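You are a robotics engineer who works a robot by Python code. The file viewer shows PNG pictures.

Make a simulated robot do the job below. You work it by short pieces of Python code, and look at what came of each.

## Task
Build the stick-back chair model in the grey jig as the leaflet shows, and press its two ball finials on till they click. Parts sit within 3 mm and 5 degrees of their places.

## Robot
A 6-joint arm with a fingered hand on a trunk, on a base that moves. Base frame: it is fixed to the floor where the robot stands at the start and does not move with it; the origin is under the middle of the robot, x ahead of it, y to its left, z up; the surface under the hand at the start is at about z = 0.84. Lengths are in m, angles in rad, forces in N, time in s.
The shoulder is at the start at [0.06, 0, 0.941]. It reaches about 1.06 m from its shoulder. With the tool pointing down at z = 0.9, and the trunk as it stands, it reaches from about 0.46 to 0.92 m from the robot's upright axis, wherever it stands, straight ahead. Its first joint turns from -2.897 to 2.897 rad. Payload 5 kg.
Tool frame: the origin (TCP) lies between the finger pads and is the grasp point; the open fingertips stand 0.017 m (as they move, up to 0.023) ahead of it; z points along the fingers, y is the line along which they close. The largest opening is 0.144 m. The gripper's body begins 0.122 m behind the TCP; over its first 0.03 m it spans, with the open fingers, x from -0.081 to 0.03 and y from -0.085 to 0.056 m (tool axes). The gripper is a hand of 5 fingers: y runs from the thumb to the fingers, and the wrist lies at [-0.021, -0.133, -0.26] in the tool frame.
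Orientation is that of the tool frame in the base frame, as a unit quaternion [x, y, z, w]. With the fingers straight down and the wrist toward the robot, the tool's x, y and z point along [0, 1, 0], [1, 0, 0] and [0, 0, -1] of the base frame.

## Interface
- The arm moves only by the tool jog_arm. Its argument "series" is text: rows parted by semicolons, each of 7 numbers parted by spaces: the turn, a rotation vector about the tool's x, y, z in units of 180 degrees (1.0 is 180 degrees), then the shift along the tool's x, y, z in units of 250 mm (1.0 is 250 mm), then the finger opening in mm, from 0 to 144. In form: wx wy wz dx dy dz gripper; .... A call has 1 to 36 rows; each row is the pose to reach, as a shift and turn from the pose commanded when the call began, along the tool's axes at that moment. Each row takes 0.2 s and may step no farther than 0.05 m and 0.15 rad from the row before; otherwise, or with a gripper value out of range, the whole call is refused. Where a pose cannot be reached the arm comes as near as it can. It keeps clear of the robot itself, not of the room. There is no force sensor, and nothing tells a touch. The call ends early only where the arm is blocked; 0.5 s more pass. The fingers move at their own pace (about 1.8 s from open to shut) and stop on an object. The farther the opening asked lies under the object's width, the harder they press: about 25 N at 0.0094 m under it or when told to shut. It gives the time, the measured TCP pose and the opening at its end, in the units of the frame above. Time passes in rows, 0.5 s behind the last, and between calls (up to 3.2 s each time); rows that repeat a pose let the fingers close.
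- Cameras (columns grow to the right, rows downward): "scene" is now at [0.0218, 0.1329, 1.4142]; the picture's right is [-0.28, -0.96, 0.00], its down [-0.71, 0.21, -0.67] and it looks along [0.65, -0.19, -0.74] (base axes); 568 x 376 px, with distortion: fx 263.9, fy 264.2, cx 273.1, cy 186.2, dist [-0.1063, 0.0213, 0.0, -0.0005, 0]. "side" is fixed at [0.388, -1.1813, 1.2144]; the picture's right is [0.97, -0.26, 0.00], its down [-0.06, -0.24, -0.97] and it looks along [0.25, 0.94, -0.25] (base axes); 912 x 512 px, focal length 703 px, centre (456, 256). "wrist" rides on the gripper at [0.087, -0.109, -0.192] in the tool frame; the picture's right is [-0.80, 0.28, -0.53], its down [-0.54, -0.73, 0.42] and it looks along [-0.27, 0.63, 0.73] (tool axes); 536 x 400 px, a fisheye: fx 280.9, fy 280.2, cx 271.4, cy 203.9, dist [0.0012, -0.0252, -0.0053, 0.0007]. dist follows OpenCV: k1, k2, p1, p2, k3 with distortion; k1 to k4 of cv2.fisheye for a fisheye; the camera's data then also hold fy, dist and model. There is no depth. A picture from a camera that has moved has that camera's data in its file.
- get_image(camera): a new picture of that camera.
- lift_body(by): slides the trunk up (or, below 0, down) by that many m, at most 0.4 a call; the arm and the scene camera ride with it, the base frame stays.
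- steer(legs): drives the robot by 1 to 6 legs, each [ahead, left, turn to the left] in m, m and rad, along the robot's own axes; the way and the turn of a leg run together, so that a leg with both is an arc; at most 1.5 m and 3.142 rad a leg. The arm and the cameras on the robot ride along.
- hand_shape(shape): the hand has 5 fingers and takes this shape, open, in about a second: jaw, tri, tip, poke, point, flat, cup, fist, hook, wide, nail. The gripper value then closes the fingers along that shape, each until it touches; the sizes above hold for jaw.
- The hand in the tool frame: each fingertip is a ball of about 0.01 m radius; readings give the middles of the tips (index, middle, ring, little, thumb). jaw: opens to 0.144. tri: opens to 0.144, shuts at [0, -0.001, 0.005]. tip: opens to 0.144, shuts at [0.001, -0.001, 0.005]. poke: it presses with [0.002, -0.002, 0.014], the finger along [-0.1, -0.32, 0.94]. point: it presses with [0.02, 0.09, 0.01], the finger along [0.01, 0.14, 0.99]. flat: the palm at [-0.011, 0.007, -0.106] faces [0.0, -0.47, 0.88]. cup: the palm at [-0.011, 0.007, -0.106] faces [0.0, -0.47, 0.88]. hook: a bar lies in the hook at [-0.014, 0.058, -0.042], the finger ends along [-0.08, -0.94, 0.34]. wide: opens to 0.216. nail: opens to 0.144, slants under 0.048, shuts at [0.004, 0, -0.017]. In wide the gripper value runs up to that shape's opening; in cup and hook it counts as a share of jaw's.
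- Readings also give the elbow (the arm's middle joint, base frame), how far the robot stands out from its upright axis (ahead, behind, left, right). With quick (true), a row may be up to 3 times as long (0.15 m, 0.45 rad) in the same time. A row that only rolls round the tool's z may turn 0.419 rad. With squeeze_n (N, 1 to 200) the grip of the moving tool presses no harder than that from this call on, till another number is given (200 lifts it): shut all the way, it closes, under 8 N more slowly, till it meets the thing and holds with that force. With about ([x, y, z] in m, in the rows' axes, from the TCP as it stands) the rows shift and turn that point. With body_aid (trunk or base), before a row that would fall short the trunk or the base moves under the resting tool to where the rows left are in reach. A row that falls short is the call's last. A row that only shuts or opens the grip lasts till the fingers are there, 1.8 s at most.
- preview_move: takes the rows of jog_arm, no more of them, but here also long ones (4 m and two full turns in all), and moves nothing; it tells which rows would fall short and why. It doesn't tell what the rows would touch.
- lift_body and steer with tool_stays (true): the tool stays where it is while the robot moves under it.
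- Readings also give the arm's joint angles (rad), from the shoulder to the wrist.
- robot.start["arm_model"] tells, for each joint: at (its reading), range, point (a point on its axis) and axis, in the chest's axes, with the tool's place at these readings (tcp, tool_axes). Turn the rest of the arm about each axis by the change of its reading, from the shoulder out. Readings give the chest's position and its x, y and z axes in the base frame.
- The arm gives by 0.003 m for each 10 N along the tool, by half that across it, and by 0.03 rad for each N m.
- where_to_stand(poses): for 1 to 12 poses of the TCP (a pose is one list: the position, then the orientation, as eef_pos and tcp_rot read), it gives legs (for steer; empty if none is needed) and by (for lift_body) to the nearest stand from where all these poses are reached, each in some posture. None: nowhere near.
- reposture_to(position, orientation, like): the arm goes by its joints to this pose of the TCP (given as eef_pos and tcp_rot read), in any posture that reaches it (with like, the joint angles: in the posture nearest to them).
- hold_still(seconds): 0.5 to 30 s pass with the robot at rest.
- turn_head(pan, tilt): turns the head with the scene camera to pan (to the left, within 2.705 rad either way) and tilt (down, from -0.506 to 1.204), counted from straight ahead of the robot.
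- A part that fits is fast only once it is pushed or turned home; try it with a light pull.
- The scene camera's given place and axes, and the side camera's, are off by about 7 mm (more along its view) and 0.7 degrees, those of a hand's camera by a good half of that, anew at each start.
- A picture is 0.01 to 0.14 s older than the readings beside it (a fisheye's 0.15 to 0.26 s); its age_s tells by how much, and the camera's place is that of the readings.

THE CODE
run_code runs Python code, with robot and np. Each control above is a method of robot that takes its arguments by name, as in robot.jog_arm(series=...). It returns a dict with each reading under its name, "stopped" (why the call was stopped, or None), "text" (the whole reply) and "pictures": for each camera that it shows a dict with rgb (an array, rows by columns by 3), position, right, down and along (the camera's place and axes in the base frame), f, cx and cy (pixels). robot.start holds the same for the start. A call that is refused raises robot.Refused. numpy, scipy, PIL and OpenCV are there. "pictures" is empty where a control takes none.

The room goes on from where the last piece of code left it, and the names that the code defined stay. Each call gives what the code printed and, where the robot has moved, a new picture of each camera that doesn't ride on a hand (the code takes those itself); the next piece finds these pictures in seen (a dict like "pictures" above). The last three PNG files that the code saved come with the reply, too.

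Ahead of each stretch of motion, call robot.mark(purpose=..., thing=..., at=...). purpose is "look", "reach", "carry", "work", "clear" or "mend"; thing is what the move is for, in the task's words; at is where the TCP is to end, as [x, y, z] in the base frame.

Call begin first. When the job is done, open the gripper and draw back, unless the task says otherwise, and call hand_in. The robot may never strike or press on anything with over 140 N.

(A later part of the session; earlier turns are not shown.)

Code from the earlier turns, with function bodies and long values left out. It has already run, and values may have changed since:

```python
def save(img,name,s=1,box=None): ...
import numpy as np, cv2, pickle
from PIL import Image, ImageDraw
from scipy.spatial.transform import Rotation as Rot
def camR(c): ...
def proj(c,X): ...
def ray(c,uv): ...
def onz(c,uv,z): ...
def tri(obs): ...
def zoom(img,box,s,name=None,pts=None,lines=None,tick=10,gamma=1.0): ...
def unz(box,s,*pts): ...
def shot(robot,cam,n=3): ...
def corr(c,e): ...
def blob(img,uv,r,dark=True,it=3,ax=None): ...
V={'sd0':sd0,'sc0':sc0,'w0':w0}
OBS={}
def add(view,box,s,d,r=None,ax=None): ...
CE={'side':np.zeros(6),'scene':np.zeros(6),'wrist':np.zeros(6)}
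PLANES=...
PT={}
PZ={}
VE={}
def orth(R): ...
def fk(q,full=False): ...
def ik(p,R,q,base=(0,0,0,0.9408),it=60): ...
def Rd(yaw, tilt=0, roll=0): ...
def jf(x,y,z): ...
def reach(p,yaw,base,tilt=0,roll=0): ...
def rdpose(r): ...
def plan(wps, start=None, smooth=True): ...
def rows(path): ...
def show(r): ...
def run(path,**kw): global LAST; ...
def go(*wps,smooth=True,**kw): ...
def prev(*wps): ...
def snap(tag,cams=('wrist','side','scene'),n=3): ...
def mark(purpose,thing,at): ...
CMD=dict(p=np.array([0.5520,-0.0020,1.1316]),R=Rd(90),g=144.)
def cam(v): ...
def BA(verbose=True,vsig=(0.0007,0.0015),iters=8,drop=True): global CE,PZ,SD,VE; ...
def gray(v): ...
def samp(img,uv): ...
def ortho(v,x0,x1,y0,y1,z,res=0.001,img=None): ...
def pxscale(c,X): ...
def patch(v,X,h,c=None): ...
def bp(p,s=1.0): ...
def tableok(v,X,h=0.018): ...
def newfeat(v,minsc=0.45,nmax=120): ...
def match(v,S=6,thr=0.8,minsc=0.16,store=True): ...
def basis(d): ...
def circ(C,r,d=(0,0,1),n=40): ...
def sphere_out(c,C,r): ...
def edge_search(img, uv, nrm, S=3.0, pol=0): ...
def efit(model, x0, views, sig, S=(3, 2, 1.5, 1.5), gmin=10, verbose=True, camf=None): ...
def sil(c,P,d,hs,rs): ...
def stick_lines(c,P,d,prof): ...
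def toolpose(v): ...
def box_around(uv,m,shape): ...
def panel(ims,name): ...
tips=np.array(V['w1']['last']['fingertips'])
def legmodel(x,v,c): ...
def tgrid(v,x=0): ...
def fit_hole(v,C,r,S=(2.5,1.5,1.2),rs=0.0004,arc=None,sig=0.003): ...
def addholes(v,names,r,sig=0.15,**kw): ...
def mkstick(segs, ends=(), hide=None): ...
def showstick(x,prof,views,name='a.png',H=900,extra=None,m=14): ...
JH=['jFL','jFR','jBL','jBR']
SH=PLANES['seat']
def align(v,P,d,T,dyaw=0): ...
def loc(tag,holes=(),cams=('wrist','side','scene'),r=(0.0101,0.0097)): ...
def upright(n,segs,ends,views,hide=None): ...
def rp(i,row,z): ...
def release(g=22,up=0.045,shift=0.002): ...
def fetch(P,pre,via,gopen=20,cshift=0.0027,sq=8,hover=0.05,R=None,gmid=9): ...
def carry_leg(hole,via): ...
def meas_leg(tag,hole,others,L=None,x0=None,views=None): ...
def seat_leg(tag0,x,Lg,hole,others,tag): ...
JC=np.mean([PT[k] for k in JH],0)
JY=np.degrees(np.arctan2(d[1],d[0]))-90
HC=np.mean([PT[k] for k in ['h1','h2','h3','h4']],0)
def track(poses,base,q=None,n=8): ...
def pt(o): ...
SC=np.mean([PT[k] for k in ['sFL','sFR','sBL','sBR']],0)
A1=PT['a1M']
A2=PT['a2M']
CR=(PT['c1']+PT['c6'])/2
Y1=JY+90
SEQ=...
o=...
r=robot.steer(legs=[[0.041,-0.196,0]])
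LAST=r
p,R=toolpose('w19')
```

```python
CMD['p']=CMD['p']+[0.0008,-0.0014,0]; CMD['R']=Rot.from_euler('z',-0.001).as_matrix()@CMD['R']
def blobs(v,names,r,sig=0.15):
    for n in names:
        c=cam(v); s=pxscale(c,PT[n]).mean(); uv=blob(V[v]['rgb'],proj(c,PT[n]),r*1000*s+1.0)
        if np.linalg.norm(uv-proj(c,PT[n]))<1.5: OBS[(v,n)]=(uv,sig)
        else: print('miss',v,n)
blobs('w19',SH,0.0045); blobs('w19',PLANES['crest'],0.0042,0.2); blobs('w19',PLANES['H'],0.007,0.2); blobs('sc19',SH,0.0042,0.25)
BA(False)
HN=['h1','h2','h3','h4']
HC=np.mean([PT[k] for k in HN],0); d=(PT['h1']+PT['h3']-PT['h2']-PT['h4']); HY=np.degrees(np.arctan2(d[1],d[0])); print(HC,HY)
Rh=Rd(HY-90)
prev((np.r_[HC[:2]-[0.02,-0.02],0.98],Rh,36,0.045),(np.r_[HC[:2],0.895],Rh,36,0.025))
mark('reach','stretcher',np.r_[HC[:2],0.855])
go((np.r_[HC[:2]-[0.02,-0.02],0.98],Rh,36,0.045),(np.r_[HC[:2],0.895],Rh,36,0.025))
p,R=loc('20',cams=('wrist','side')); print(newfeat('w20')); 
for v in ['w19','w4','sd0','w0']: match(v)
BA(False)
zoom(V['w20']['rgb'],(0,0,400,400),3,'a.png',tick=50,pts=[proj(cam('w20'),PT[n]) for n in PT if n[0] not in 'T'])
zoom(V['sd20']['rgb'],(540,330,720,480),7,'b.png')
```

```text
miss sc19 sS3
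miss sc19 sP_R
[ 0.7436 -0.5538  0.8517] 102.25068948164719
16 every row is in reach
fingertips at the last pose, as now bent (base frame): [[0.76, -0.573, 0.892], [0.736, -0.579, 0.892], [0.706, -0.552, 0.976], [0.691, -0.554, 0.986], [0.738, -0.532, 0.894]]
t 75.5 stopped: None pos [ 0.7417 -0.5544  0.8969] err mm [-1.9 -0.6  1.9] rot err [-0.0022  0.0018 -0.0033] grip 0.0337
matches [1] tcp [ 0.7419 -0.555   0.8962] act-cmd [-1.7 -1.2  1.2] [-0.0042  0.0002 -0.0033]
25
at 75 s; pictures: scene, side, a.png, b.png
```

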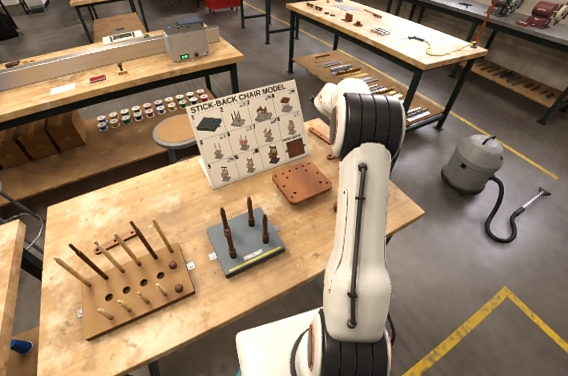

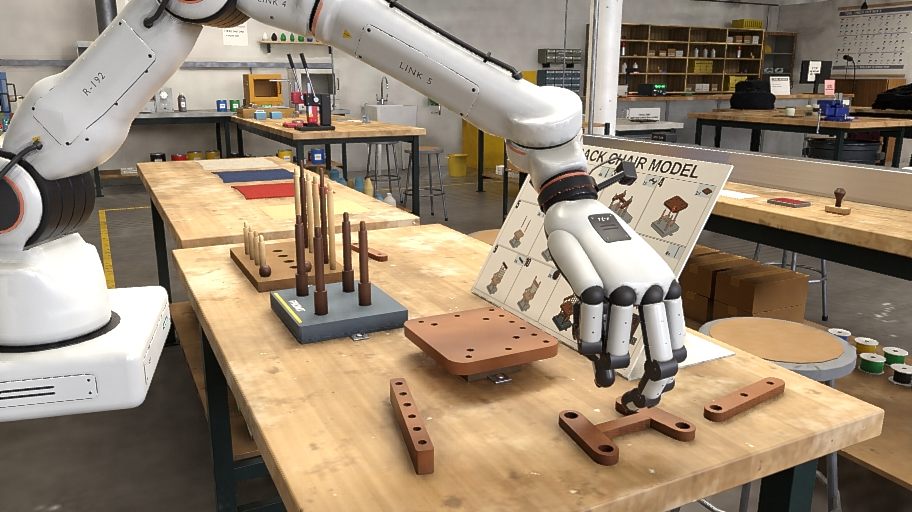

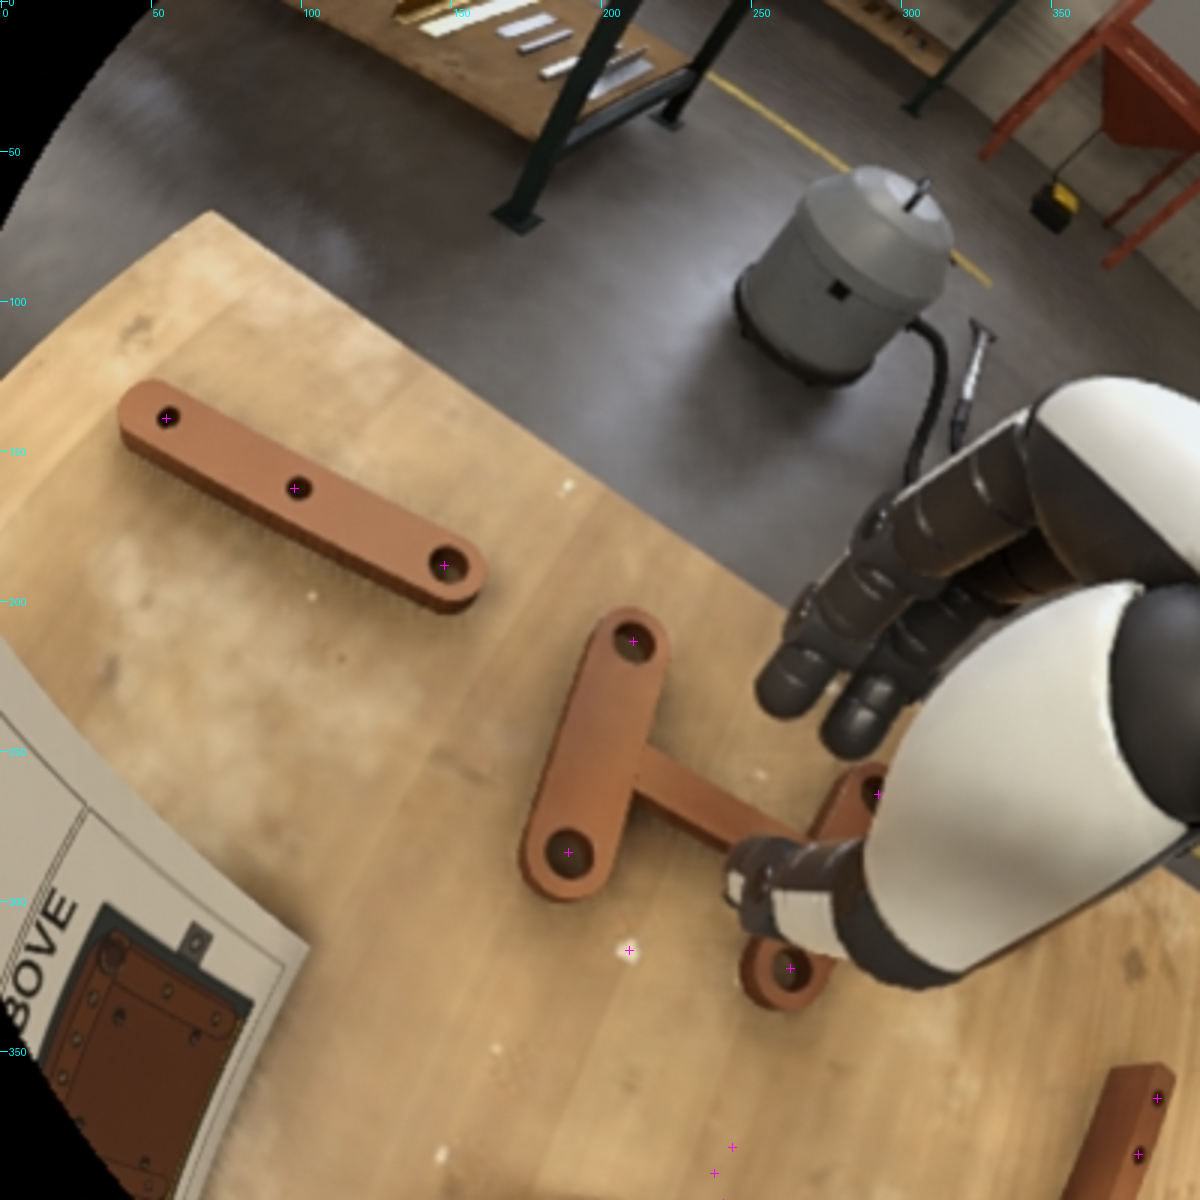

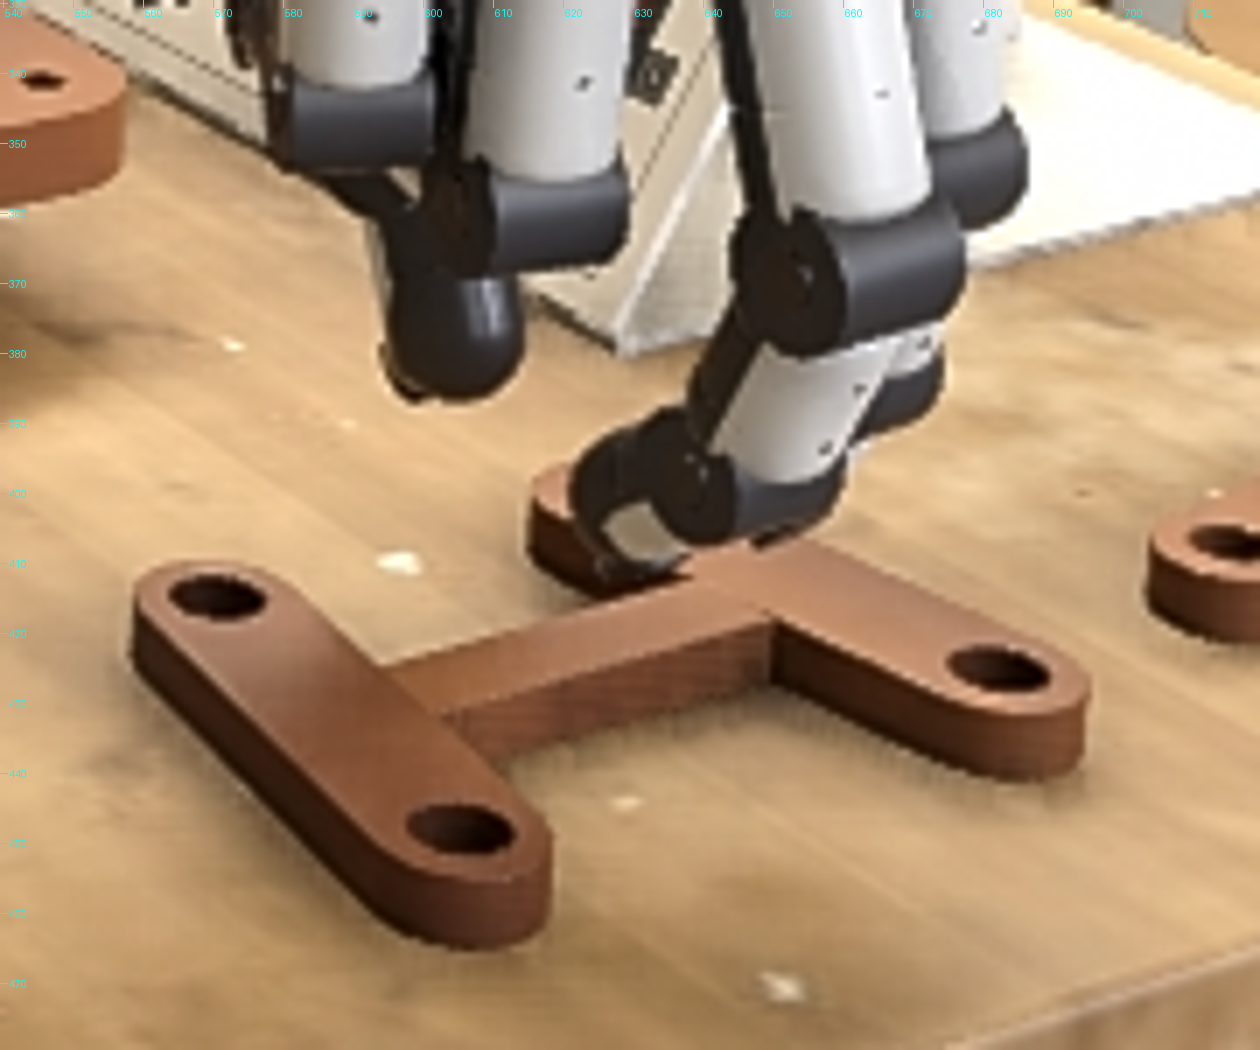

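```python
addholes('w20',['h1','h3','h4'],0.0076); addholes('w20',['a2B'],0.0065); addholes('w20',['a2M','a2F'],0.0042); addholes('sd0',HN,0.0076,sig=0.2); addholes('sd0',['a2B'],0.0065,sig=0.25); addholes('sd0',['a2M','a2F'],0.0042,sig=0.25)
blobs('w20',['c1','c2'],0.004,0.3); blobs('w19',['a2M'],0.004,0.3)
add('w20',(0,0,400,400),3,dict(t5=(627,950)))
BA(False); print(PZ)
HC=np.mean([PT[k] for k in HN],0); d=(PT['h1']+PT['h3']-PT['h2']-PT['h4']); HY=np.degrees(np.arctan2(d[1],d[0])); print(HC,HY)
Rz=lambda a: Rot.from_euler('z',a,degrees=True).as_matrix()
for n in HN: print(n,Rz(-HY)@(PT[n]-HC)*1000)
JC=np.mean([PT[k] for k in JH],0); d=(PT['jFL']-PT['jFR'])+(PT['jBL']-PT['jBR']); JY=np.degrees(np.arctan2(d[1],d[0]))-90; print(JC,JY)
for n in JH: print(n,Rz(-JY)@(PT[n]-JC)*1000)
SC=np.mean([PT[k] for k in ['sFL','sFR','sBL','sBR']],0); d=PT['sP_L']-PT['sP_R']+PT['sML']-PT['sMR']+PT['sAL']-PT['sAR']; SY=np.degrees(np.arctan2(d[1],d[0]))-90; print(SC,SY)
for n in SH: print(n,Rz(-SY)@(PT[n]-SC)*1000)
p,R=toolpose('w20'); print(p,p-CMD['p'],Rot.from_matrix(R@CMD['R'].T).as_rotvec())
o,G,uv=ortho('w20',0.66,1.01,-0.64,-0.46,PZ['H'],0.00025); Image.fromarray(o.clip(0,255).astype(np.uint8)).save('a.png'); 
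tips=np.array(LAST['fingertips'])
zoom(V['sd20']['rgb'],(570,340,690,430),10,'b.png',gamma=0.5,lines=[sphere_out(cam('sd20'),p+R@t,0.0095) for t in tips[[0,1,4]]])
```

```text
w20 h1 [-0.22 -0.03] r 7.60 36
w20 h3 [-0.37  0.07] r 7.59 36
w20 h4 [-0.48  0.08] r 7.51 36
w20 a2B [-0.55 -1.35] r 6.63 36
w20 a2M [-0.67 -1.4 ] r 4.29 36
w20 a2F [ 0.08 -0.61] r 4.25 36
sd0 h1 [-0.35  0.14] r 7.45 36
sd0 h2 [0.01 0.43] r 7.49 36
sd0 h3 [-0.6   0.02] r 7.28 36
sd0 h4 [-0.55  0.27] r 7.42 36
sd0 a2B [ 0.16 -0.04] r 6.47 36
sd0 a2M [-0.17  0.1 ] r 4.23 36
sd0 a2F [0.26 0.51] r 4.15 36
numpy/_core/fromnumeric.py:3860: RuntimeWarning: Mean of empty slice.
  return _methods._mean(a, axis=axis, dtype=dtype,
numpy/_core/_methods.py:144: RuntimeWarning: invalid value encountered in scalar divide
  ret = ret.dtype.type(ret / rcount)
Traceback (most recent call last):
  File "code37", line 3, in <module>
    blobs('w20',['c1','c2'],0.004,0.3); blobs('w19',['a2M'],0.004,0.3)
    ~~~~~^^^^^^^^^^^^^^^^^^^^^^^^^^^^^
  File "code36", line 5, in blobs
    c=cam(v); s=pxscale(c,PT[n]).mean(); uv=blob(V[v]['rgb'],proj(c,PT[n]),r*1000*s+1.0)
                                            ~~~~^^^^^^^^^^^^^^^^^^^^^^^^^^^^^^^^^^^^^^^^
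IndexError: index -1 is out of bounds for axis 0 with size 0
at 75 s; pictures: none, as the robot has not moved
```

```python
def blobs(v,names,r,sig=0.15):
    for n in names:
        c=cam(v); s=pxscale(c,PT[n]).mean()
        try: uv=blob(V[v]['rgb'],proj(c,PT[n]),r*1000*s+1.0)
        except Exception: print('out',v,n); continue
        if np.linalg.norm(uv-proj(c,PT[n]))<1.5: OBS[(v,n)]=(uv,sig)
        else: print('miss',v,n)
add('w20',(0,0,400,400),3,dict(t5=(627,950)))
BA(False); print(PZ)
HC=np.mean([PT[k] for k in HN],0); d=(PT['h1']+PT['h3']-PT['h2']-PT['h4']); HY=np.degrees(np.arctan2(d[1],d[0])); print(HC,HY)
Rz=lambda a: Rot.from_euler('z',a,degrees=True).as_matrix()
for n in HN: print(n,Rz(-HY)@(PT[n]-HC)*1000)
JC=np.mean([PT[k] for k in JH],0); d=(PT['jFL']-PT['jFR'])+(PT['jBL']-PT['jBR']); JY=np.degrees(np.arctan2(d[1],d[0]))-90; print(JC,JY)
for n in JH: print(n,Rz(-JY)@(PT[n]-JC)*1000)
SC=np.mean([PT[k] for k in ['sFL','sFR','sBL','sBR']],0); d=PT['sP_L']-PT['sP_R']+PT['sML']-PT['sMR']+PT['sAL']-PT['sAR']; SY=np.degrees(np.arctan2(d[1],d[0]))-90; print(SC,SY)
for n in SH: print(n,Rz(-SY)@(PT[n]-SC)*1000)
p,R=toolpose('w20'); print(p,p-CMD['p'],Rot.from_matrix(R@CMD['R'].T).as_rotvec())
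def orthof(v,C,yaw,hx,hy,res=0.00025,name=None,grid=0.01,gamma=0.8):
    xs=np.arange(hx,-hx,-res); ys=np.arange(hy,-hy,-res); Y,X=np.meshgrid(ys,xs)
    G=np.stack([X,Y,0*X],-1)@Rz(yaw).T+C; o=samp(np.asarray(V[v]['rgb'],np.float32),proj(cam(v),G))
    im=Image.fromarray((255*(o.clip(0,255)/255)**gamma).astype(np.uint8)); d=ImageDraw.Draw(im)
    for a in np.arange(-round(hx/grid),round(hx/grid)+1)*grid:
        d.text((2,(hx-a)/res-5),'%d'%round(a*1000),fill=(0,0,255))
        for b in np.arange(-round(hy/grid),round(hy/grid)+1)*grid:
            u,w=(hy-b)/res,(hx-a)/res; d.line([(u-2,w),(u+2,w)],fill=(0,255,0)); d.line([(u,w-2),(u,w+2)],fill=(0,255,0))
    for b in np.arange(-round(hy/grid),round(hy/grid)+1)*grid: d.text(((hy-b)/res-6,2),'%d'%round(b*1000),fill=(0,0,255))
    if name: im.save(name)
    return im
d=PT['a2B']-PT['a2F']; A2Y=np.degrees(np.arctan2(d[1],d[0])); print(A2Y,np.linalg.norm(d),PT['a2M'])
panel([orthof('w20',HC,HY,.06,.08,.00018),orthof('w20',PT['a2M'],A2Y,.08,.03,.00018)],'a.png')
tips=np.array(LAST['fingertips'])
zoom(V['sd20']['rgb'],(570,340,690,430),10,'b.png',gamma=0.5,lines=[sphere_out(cam('sd20'),p+R@t,0.0095) for t in tips[[0,1,4]]]); print(tips)
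```

```text
{'jig': np.float64(0.8676294995138395), 'seat': np.float64(0.8856051863617072), 'crest': np.float64(0.8659111229550934), 'H': np.float64(0.8517234902070298), 'arm': np.float64(0.8517365812635492), 'table': np.float64(0.8399186062451554), 'rack': np.float64(0.8589557857062495)}
[ 0.7432 -0.5538  0.8517] 102.27360568961448
h1 [36.9395 39.9582 -0.0045]
h2 [-36.9874  51.9613   0.0065]
h3 [ 36.9827 -39.9582  -0.0125]
h4 [-36.9348 -51.9613   0.0105]
[ 0.4814 -0.0953  0.8676] 11.779382298555603
jFL [-36.9897  52.0191  -0.0323]
jFR [-36.8746 -51.9604  -0.0028]
jBL [36.9897 40.006   0.0296]
jBR [ 36.8746 -40.0647   0.0055]
[ 0.6443 -0.3366  0.8856] 11.77896134519142
sP_L [62.8997 69.9731  0.0262]
sS1 [62.8007 41.9111 -0.0317]
sS2 [62.9144 13.8744 -0.0326]
sS3 [ 62.831  -14.1586   0.0051]
sS4 [ 62.8676 -42.0871  -0.0267]
sP_R [ 62.9132 -69.9862  -0.0248]
sBL [36.8092 39.9549 -0.0041]
sBR [ 36.9773 -40.0438  -0.0035]
sFL [-36.9367  52.0889  -0.0008]
sFR [-36.8498 -52.0001   0.0083]
sML [ 6.9397 69.9252 -0.0218]
sAL [-48.9663  69.9841  -0.0184]
sMR [  6.9823 -70.0127  -0.0044]
sAR [-49.0223 -70.2448   0.0101]
[ 0.7419 -0.5548  0.895 ] [-0.0017 -0.001  -0.    ] [-0.0035 -0.0001 -0.0025]
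-158.74456024682277 0.1118052635314696 [ 0.914  -0.531   0.8518]
[[ 0.0131  0.0284  0.0053]
 [-0.0122  0.0287  0.0058]
 [-0.0353 -0.0102 -0.0778]
 [-0.0508 -0.0097 -0.0879]
 [ 0.0004 -0.0286  0.0039]]
at 75 s; pictures: a.png, b.png
```

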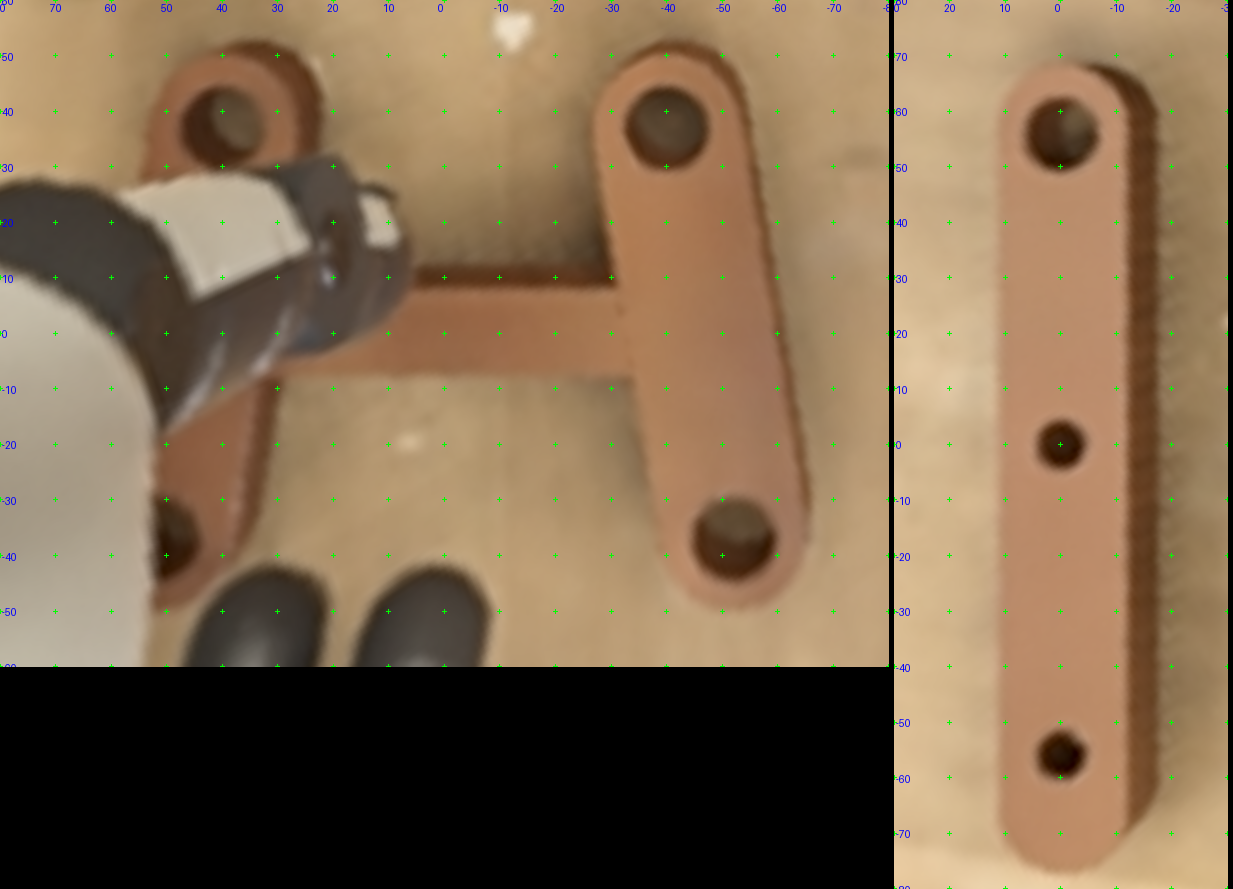

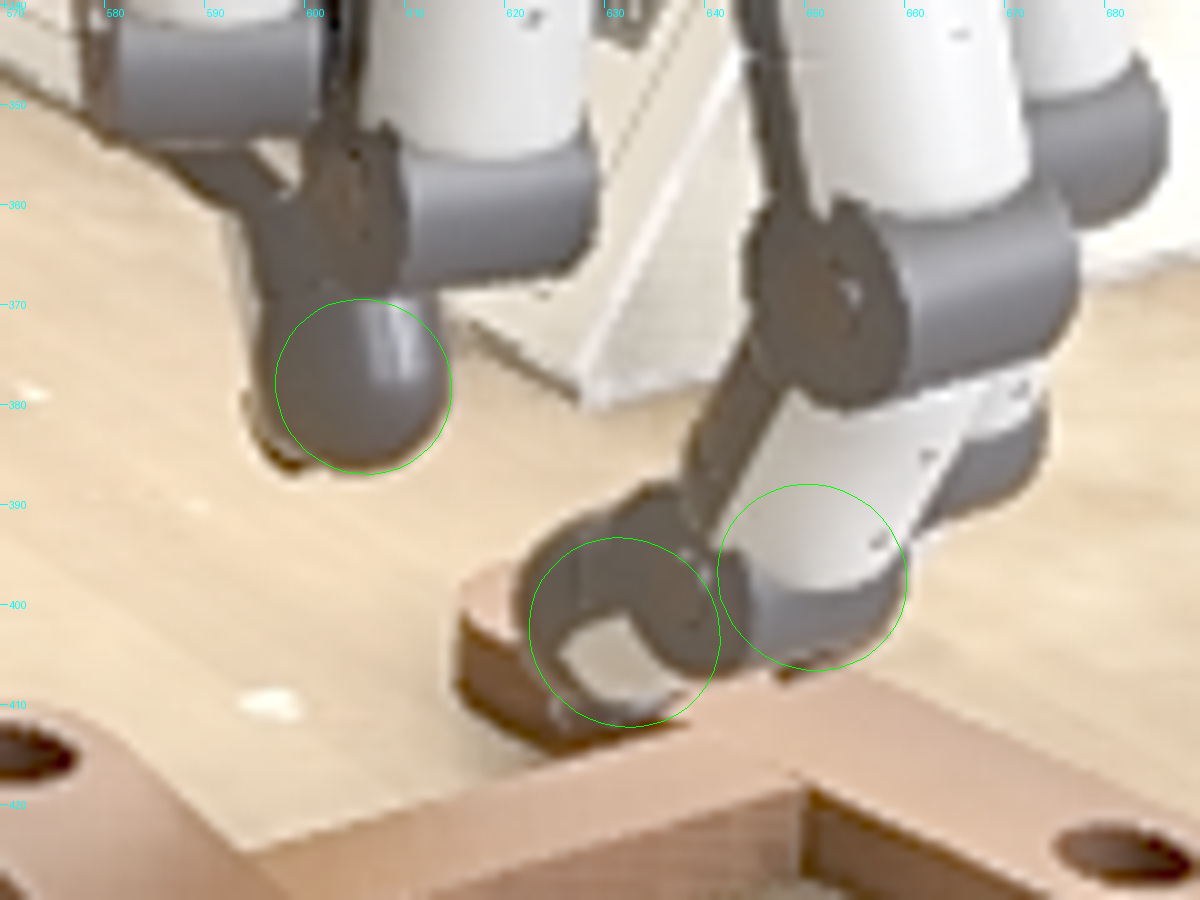

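```python
def intool(v,uv,p,R,axis,val):
    c=cam(v); o=R.T@(c['position']-p); d=R.T@ray(c,uv); return o+d*(val-o[axis])/d[axis]
for uv in [(582,353.3),(601,353),(609,368),(628,366.5)]: print(uv,[np.round(intool('sd20',uv,p,R,1,y),4) for y in (0.03,0.045)])
Rh=Rd(HY-90,0,-2.5); e0=Rd(HY-90)
g=np.r_[HC[:2],PZ['table']+0.0148]+e0[:,0]*0.004
pn=g+(CMD['p']-p)*[1,1,0]; Rn=Rot.from_rotvec([0.002,0,0.002]).as_matrix()@Rh
go((pn+[0,0,0.012],Rn,28,0.012),(pn,None,26,0.005))
snap('21',('wrist','side')); match('w21'); BA(False,iters=3); p,R=toolpose('w21'); print(p,p-CMD['p'])
tips=np.array(LAST['fingertips']); print([np.round(p+R@t,4) for t in tips[[0,1,4]]])
zoom(V['sd21']['rgb'],(550,360,700,470),8,'b.png',gamma=0.6,lines=[sphere_out(cam('sd21'),p+R@t,0.0095) for t in tips[[0,1,4]]])
zoom(V['w21']['rgb'],(170,170,340,340),5,'a.png',gamma=0.7)
```

```text
(582, 353.3) [array([-0.0801,  0.03  , -0.0613]), array([-0.0919,  0.045 , -0.0689])]
(601, 353) [array([-0.0571,  0.03  , -0.0574]), array([-0.0696,  0.045 , -0.065 ])]
(609, 368) [array([-0.0461,  0.03  , -0.0396]), array([-0.0589,  0.045 , -0.0478])]
(628, 366.5) [array([-0.0218,  0.03  , -0.0364]), array([-0.0353,  0.045 , -0.0447])]
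t 77.2 stopped: None pos [ 0.7482 -0.5524  0.859 ] err mm [-0.6 -0.4  4.3] rot err [-0.0045 -0.0015  0.0022] grip 0.0279
[ 0.7482 -0.5531  0.8594] [-0.0006 -0.0011  0.0047]
[array([ 0.7653, -0.5732,  0.8546]), array([ 0.742 , -0.5793,  0.8554]), array([ 0.743 , -0.5302,  0.8544])]
at 77 s; pictures: scene, side, b.png, a.png
```

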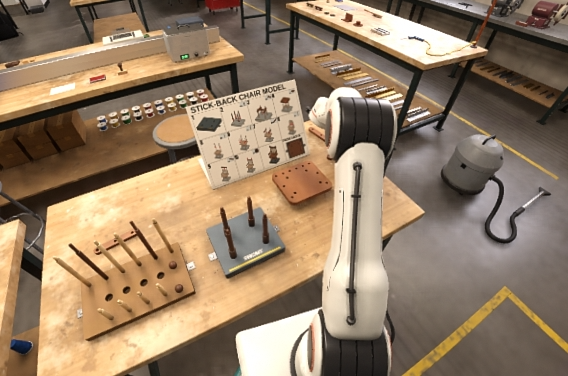

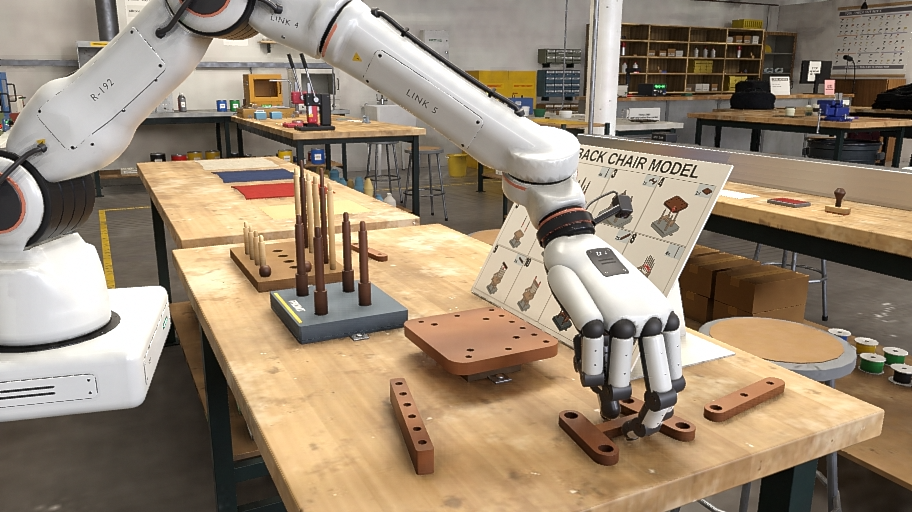

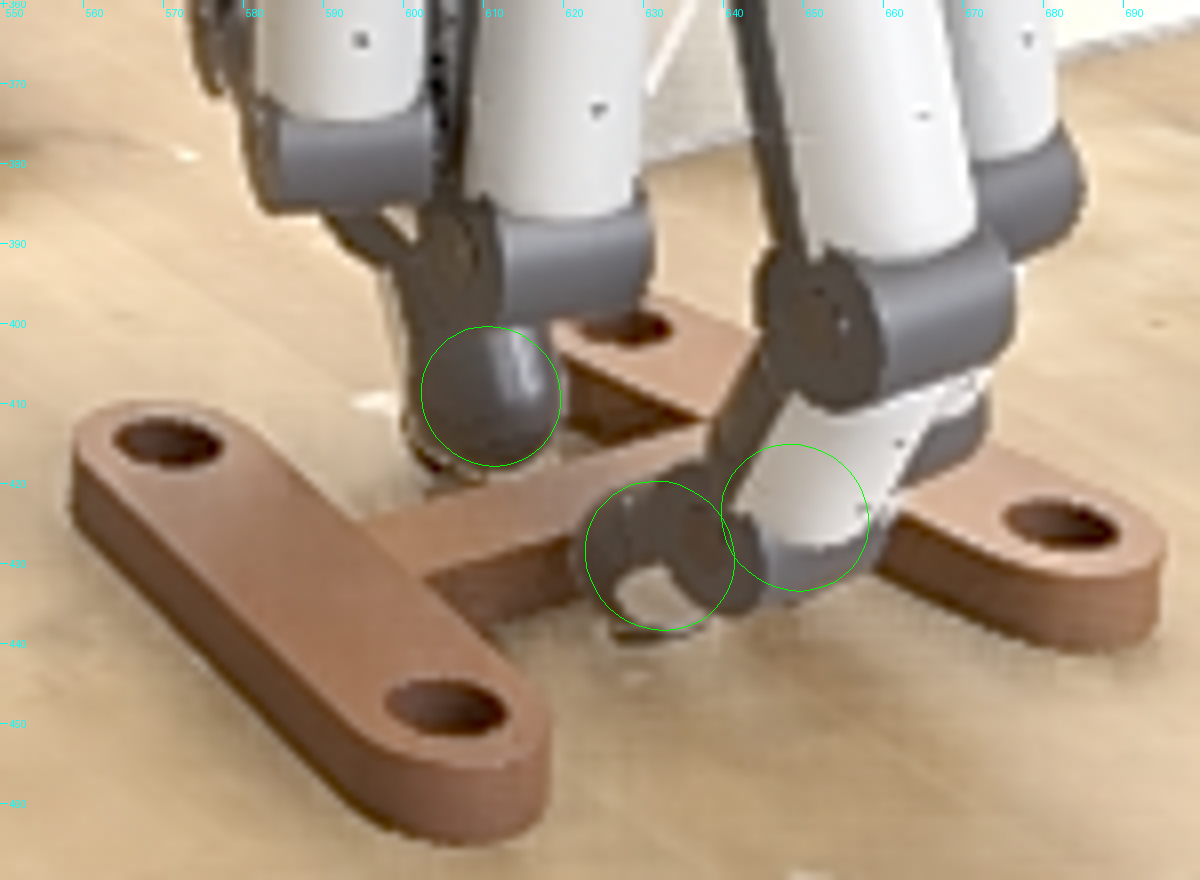

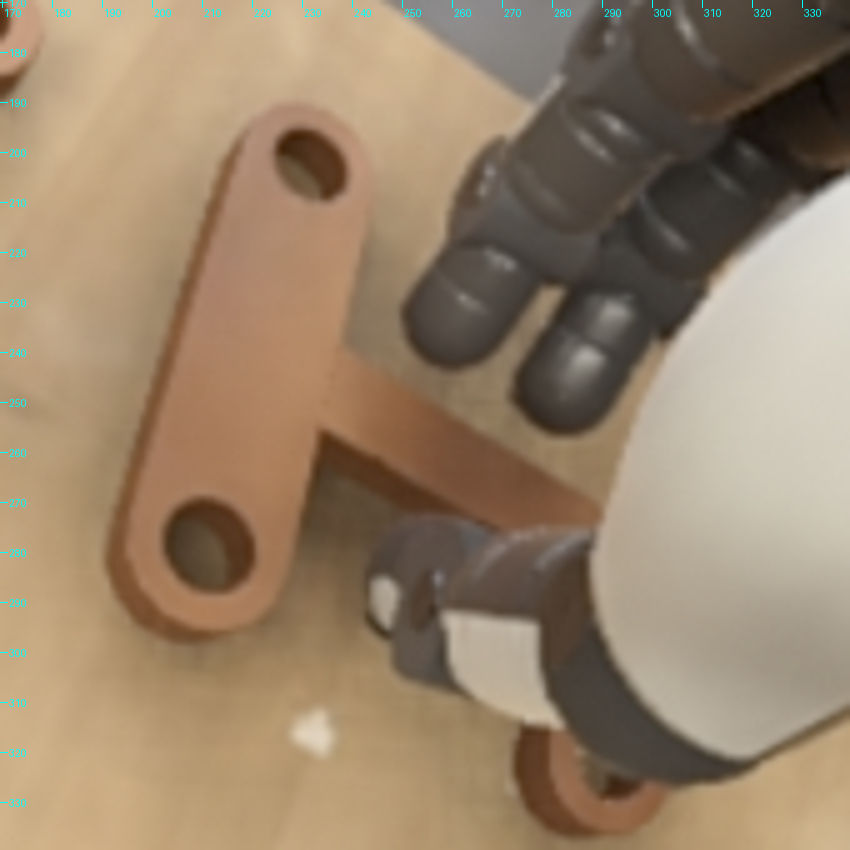

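```python
snap('22',('wrist','side')); print(len(match('w22'))); addholes('w22',['h3','h4'],0.0076); BA(False,iters=3); p,R=toolpose('w22'); print(p,p-CMD['p'],V['w22']['position'],V['w21']['position'])
print(LAST['text'])
panel([zoom(V['sd22']['rgb'],(590,390,680,455),10,gamma=0.8),zoom(np.abs(V['sd22']['rgb']-V['sd21']['rgb'])*4,(590,390,680,455),6)],'a.png')
```

```text
21
w22 h3 [-0.32 -0.44] r 7.63 36
w22 h4 [-0.3   0.05] r 7.39 36
[ 0.7481 -0.5533  0.8593] [-0.0007 -0.0013  0.0045] [ 0.8065 -0.4194  1.0446] [ 0.8065 -0.4194  1.0446]
time: 77.2
eef_pos: [0.7482, -0.5524, 0.859]
tcp_rot: [0.994, 0.109, 0.003, 0.023]
grip_width: 0.0279
shape: tri
fingertips: [[0.0123, 0.0231, 0.0059], [-0.0118, 0.024, 0.0051], [-0.0341, -0.0107, -0.0798], [-0.0523, -0.0121, -0.0876], [-0.0001, -0.0237, 0.0039]]
joint angles: [0.347, 0.737, 0.0, 1.417, -1.114, 0.911, 1.344]
elbow: [0.351, -0.2864, 1.3082]
joints allow a turn about the tool's z of: [1.047, -0.698]
trunk travel left (down, up): [-0.48, 0.11]
robot x, y, heading: [0.0426, -0.2016, -0.0]
stands out: [0.781, 0.319, 0.319, 0.433]
chest position: [0.0432, -0.2013, 1.0713]
chest axes: [[1.0, 0.0, -0.0015], [0.0, 1.0, 0.0004], [0.0015, -0.0004, 1.0]]
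head pan, tilt: [-0.281, 0.834]
at 77 s; pictures: a.png
```

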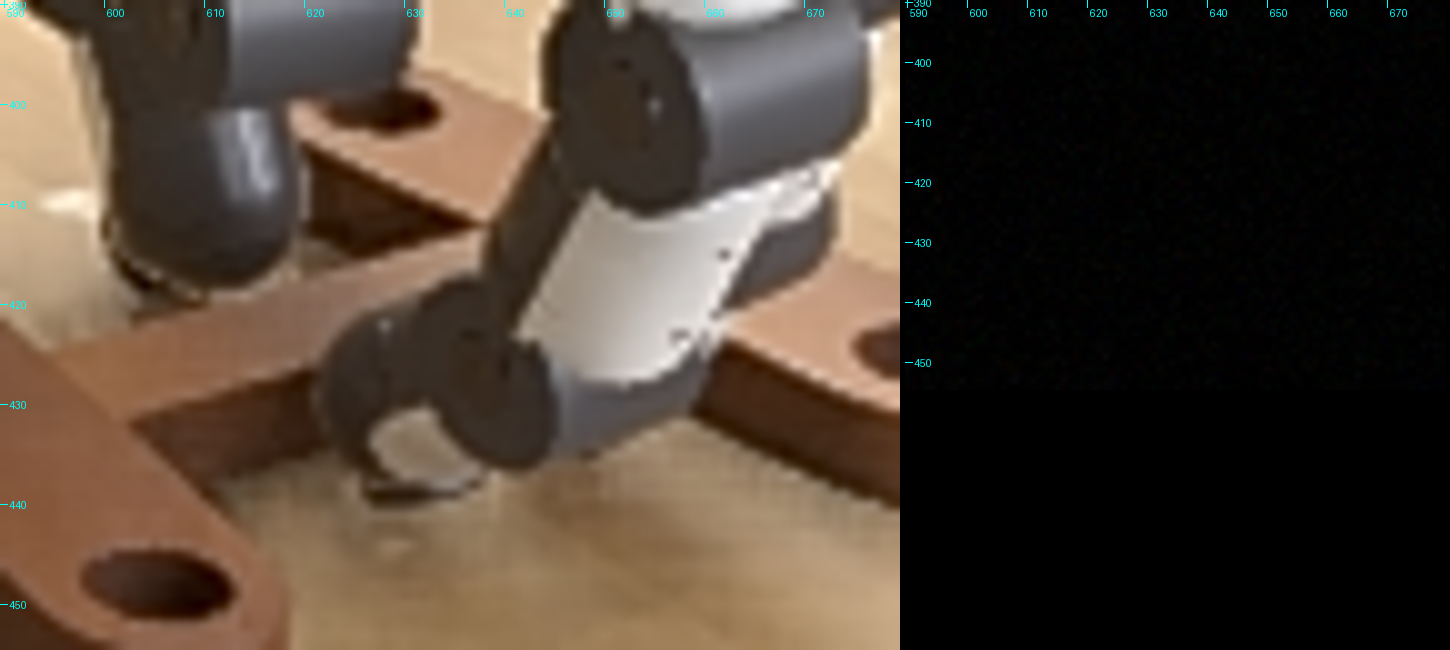

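```python
go((CMD['p']+[-0.0005,0.0003,-0.004],None,24,0.004),smooth=False)
snap('23',('wrist','side')); print(len(match('w23'))); addholes('w23',['h3','h4'],0.0076); BA(False,iters=3); p,R=toolpose('w23'); print(p,p-CMD['p'],Rot.from_matrix(R@CMD['R'].T).as_rotvec())
tips=np.array(LAST['fingertips']); print(tips[[0,1,4]],[np.round(p+R@t,4) for t in tips[[0,1,4]]])
panel([zoom(V['sd22']['rgb'],(590,390,660,455),10,gamma=0.8),zoom(V['sd23']['rgb'],(590,390,660,455),10,gamma=0.8)],'a.png')
```

```text
t 78.0 stopped: None pos [ 0.7476 -0.5507  0.8571] err mm [-0.7  1.   6.4] rot err [-0.0023 -0.0033  0.0003] grip 0.0242
23
w23 h3 [-0.13 -0.49] r 7.61 36
w23 h4 [-0.16 -0.85] r 7.55 36
[ 0.7479 -0.5517  0.8556] [-0.0004  0.      0.0049] [-0.0041 -0.0058  0.0029]
[[ 0.0112  0.0192  0.005 ]
 [-0.0117  0.0185  0.0035]
 [ 0.0014 -0.0175  0.0015]] [array([ 0.7631, -0.5682,  0.8516]), array([ 0.7405, -0.5724,  0.8529]), array([ 0.7455, -0.5344,  0.8533])]
at 78 s; pictures: scene, side, a.png
```

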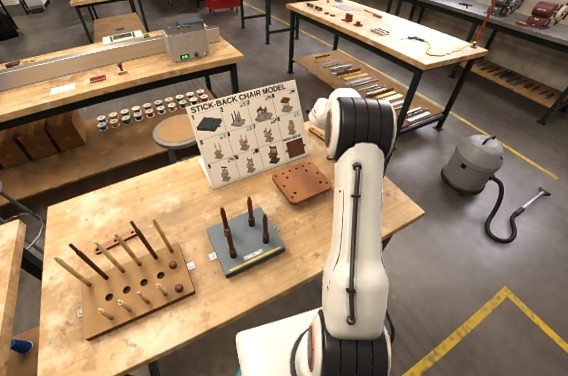

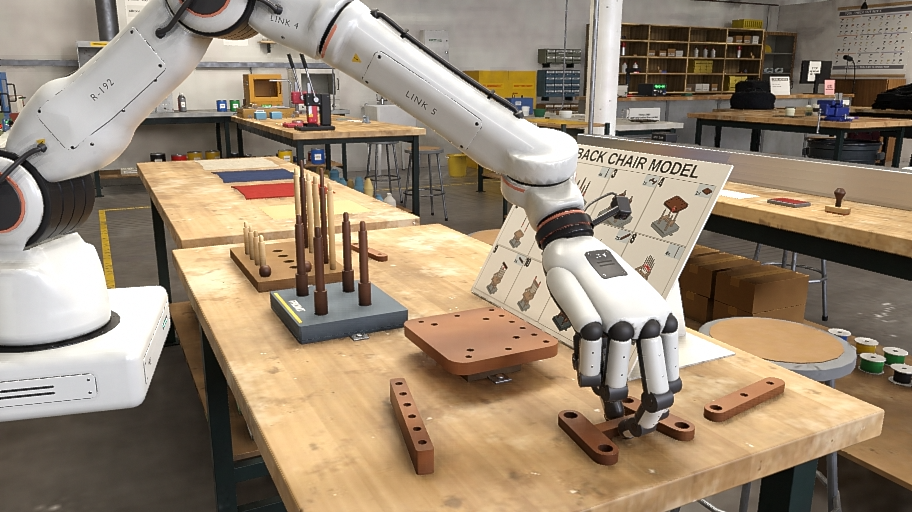

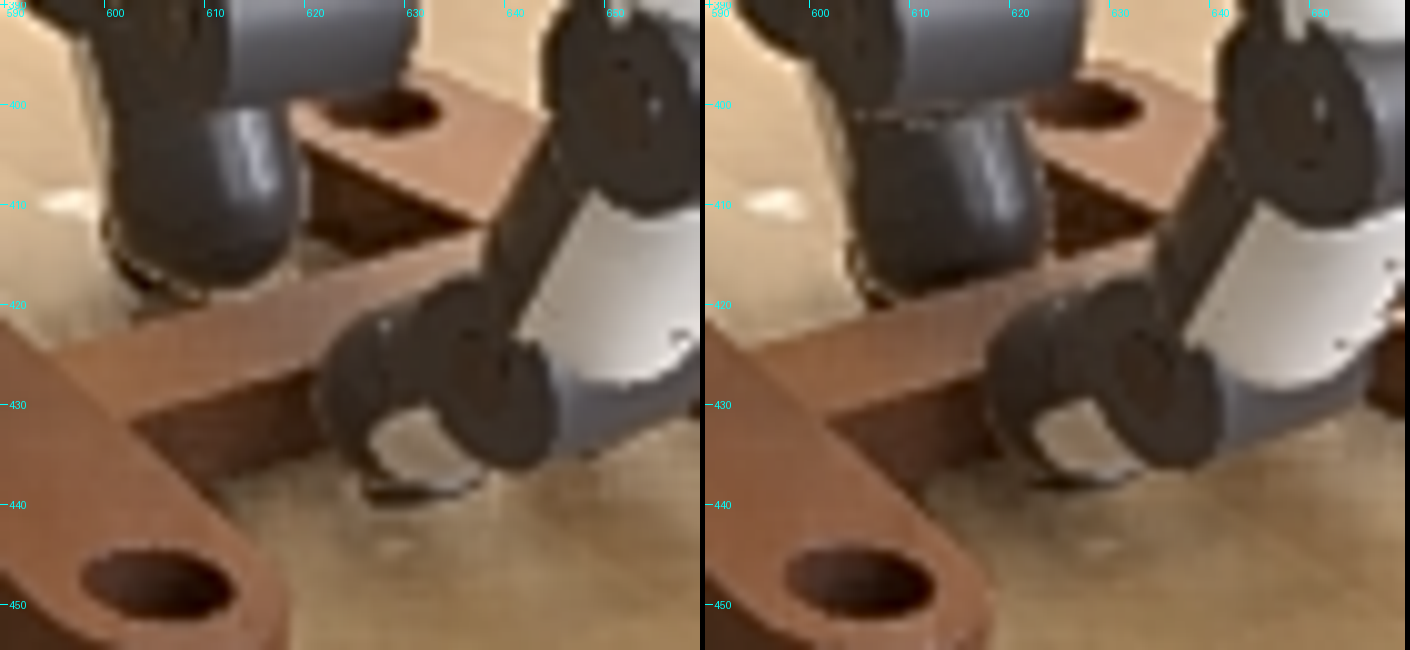

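```python
go((None,None,0,0.01),smooth=False,squeeze_n=12); print(LAST['fingertips'])
snap('24',('wrist','side')); match('w24'); BA(False,iters=3); p,R=toolpose('w24'); tips=np.array(LAST['fingertips']); print(p-CMD['p'],[np.round(p+R@t,4) for t in tips[[0,1,4]]])
mark('carry','stretcher',np.r_[JC[:2],0.95])
go((CMD['p']+[0,0,0.012],None,None,0.004),(CMD['p']+[0,0,0.036],None,None,0.012),smooth=False); print(LAST['fingertips'])
snap('25',('wrist','side'))
panel([zoom(V['sd24']['rgb'],(550,360,700,470),5,gamma=0.7),zoom(V['sd25']['rgb'],(550,330,700,470),5,gamma=0.7)],'a.png')
panel([zoom(V['w24']['rgb'],(170,170,340,350),4,gamma=0.7),zoom(V['w25']['rgb'],(170,170,340,350),4,gamma=0.7)],'b.png')
```

```text
t 79.5 stopped: None pos [ 0.7493 -0.5517  0.8584] err mm [1.  0.  7.7] rot err [-0.002  -0.0053  0.0003] grip 0.0119
[[0.0133, 0.0136, 0.0065], [-0.0136, 0.0146, 0.0067], [-0.0341, -0.0088, -0.0866], [-0.0509, -0.0102, -0.0953], [-0.0004, -0.0184, 0.0046]]
[ 0.0002 -0.0006  0.0058] [array([ 0.7646, -0.563 ,  0.8507]), array([ 0.7385, -0.5698,  0.8504]), array([ 0.7442, -0.5347,  0.851 ])]
t 81.0 stopped: None pos [ 0.7473 -0.5538  0.89  ] err mm [-1.  -2.1  3.3] rot err [-0.0045 -0.0015  0.0022] grip 0.0114
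[[0.0124, 0.0135, 0.0058], [-0.0126, 0.0141, 0.0058], [-0.0344, -0.0065, -0.0932], [-0.0533, -0.0082, -0.0995], [-0.0004, -0.0184, 0.0046]]
at 81 s; pictures: scene, side, a.png, b.png
```

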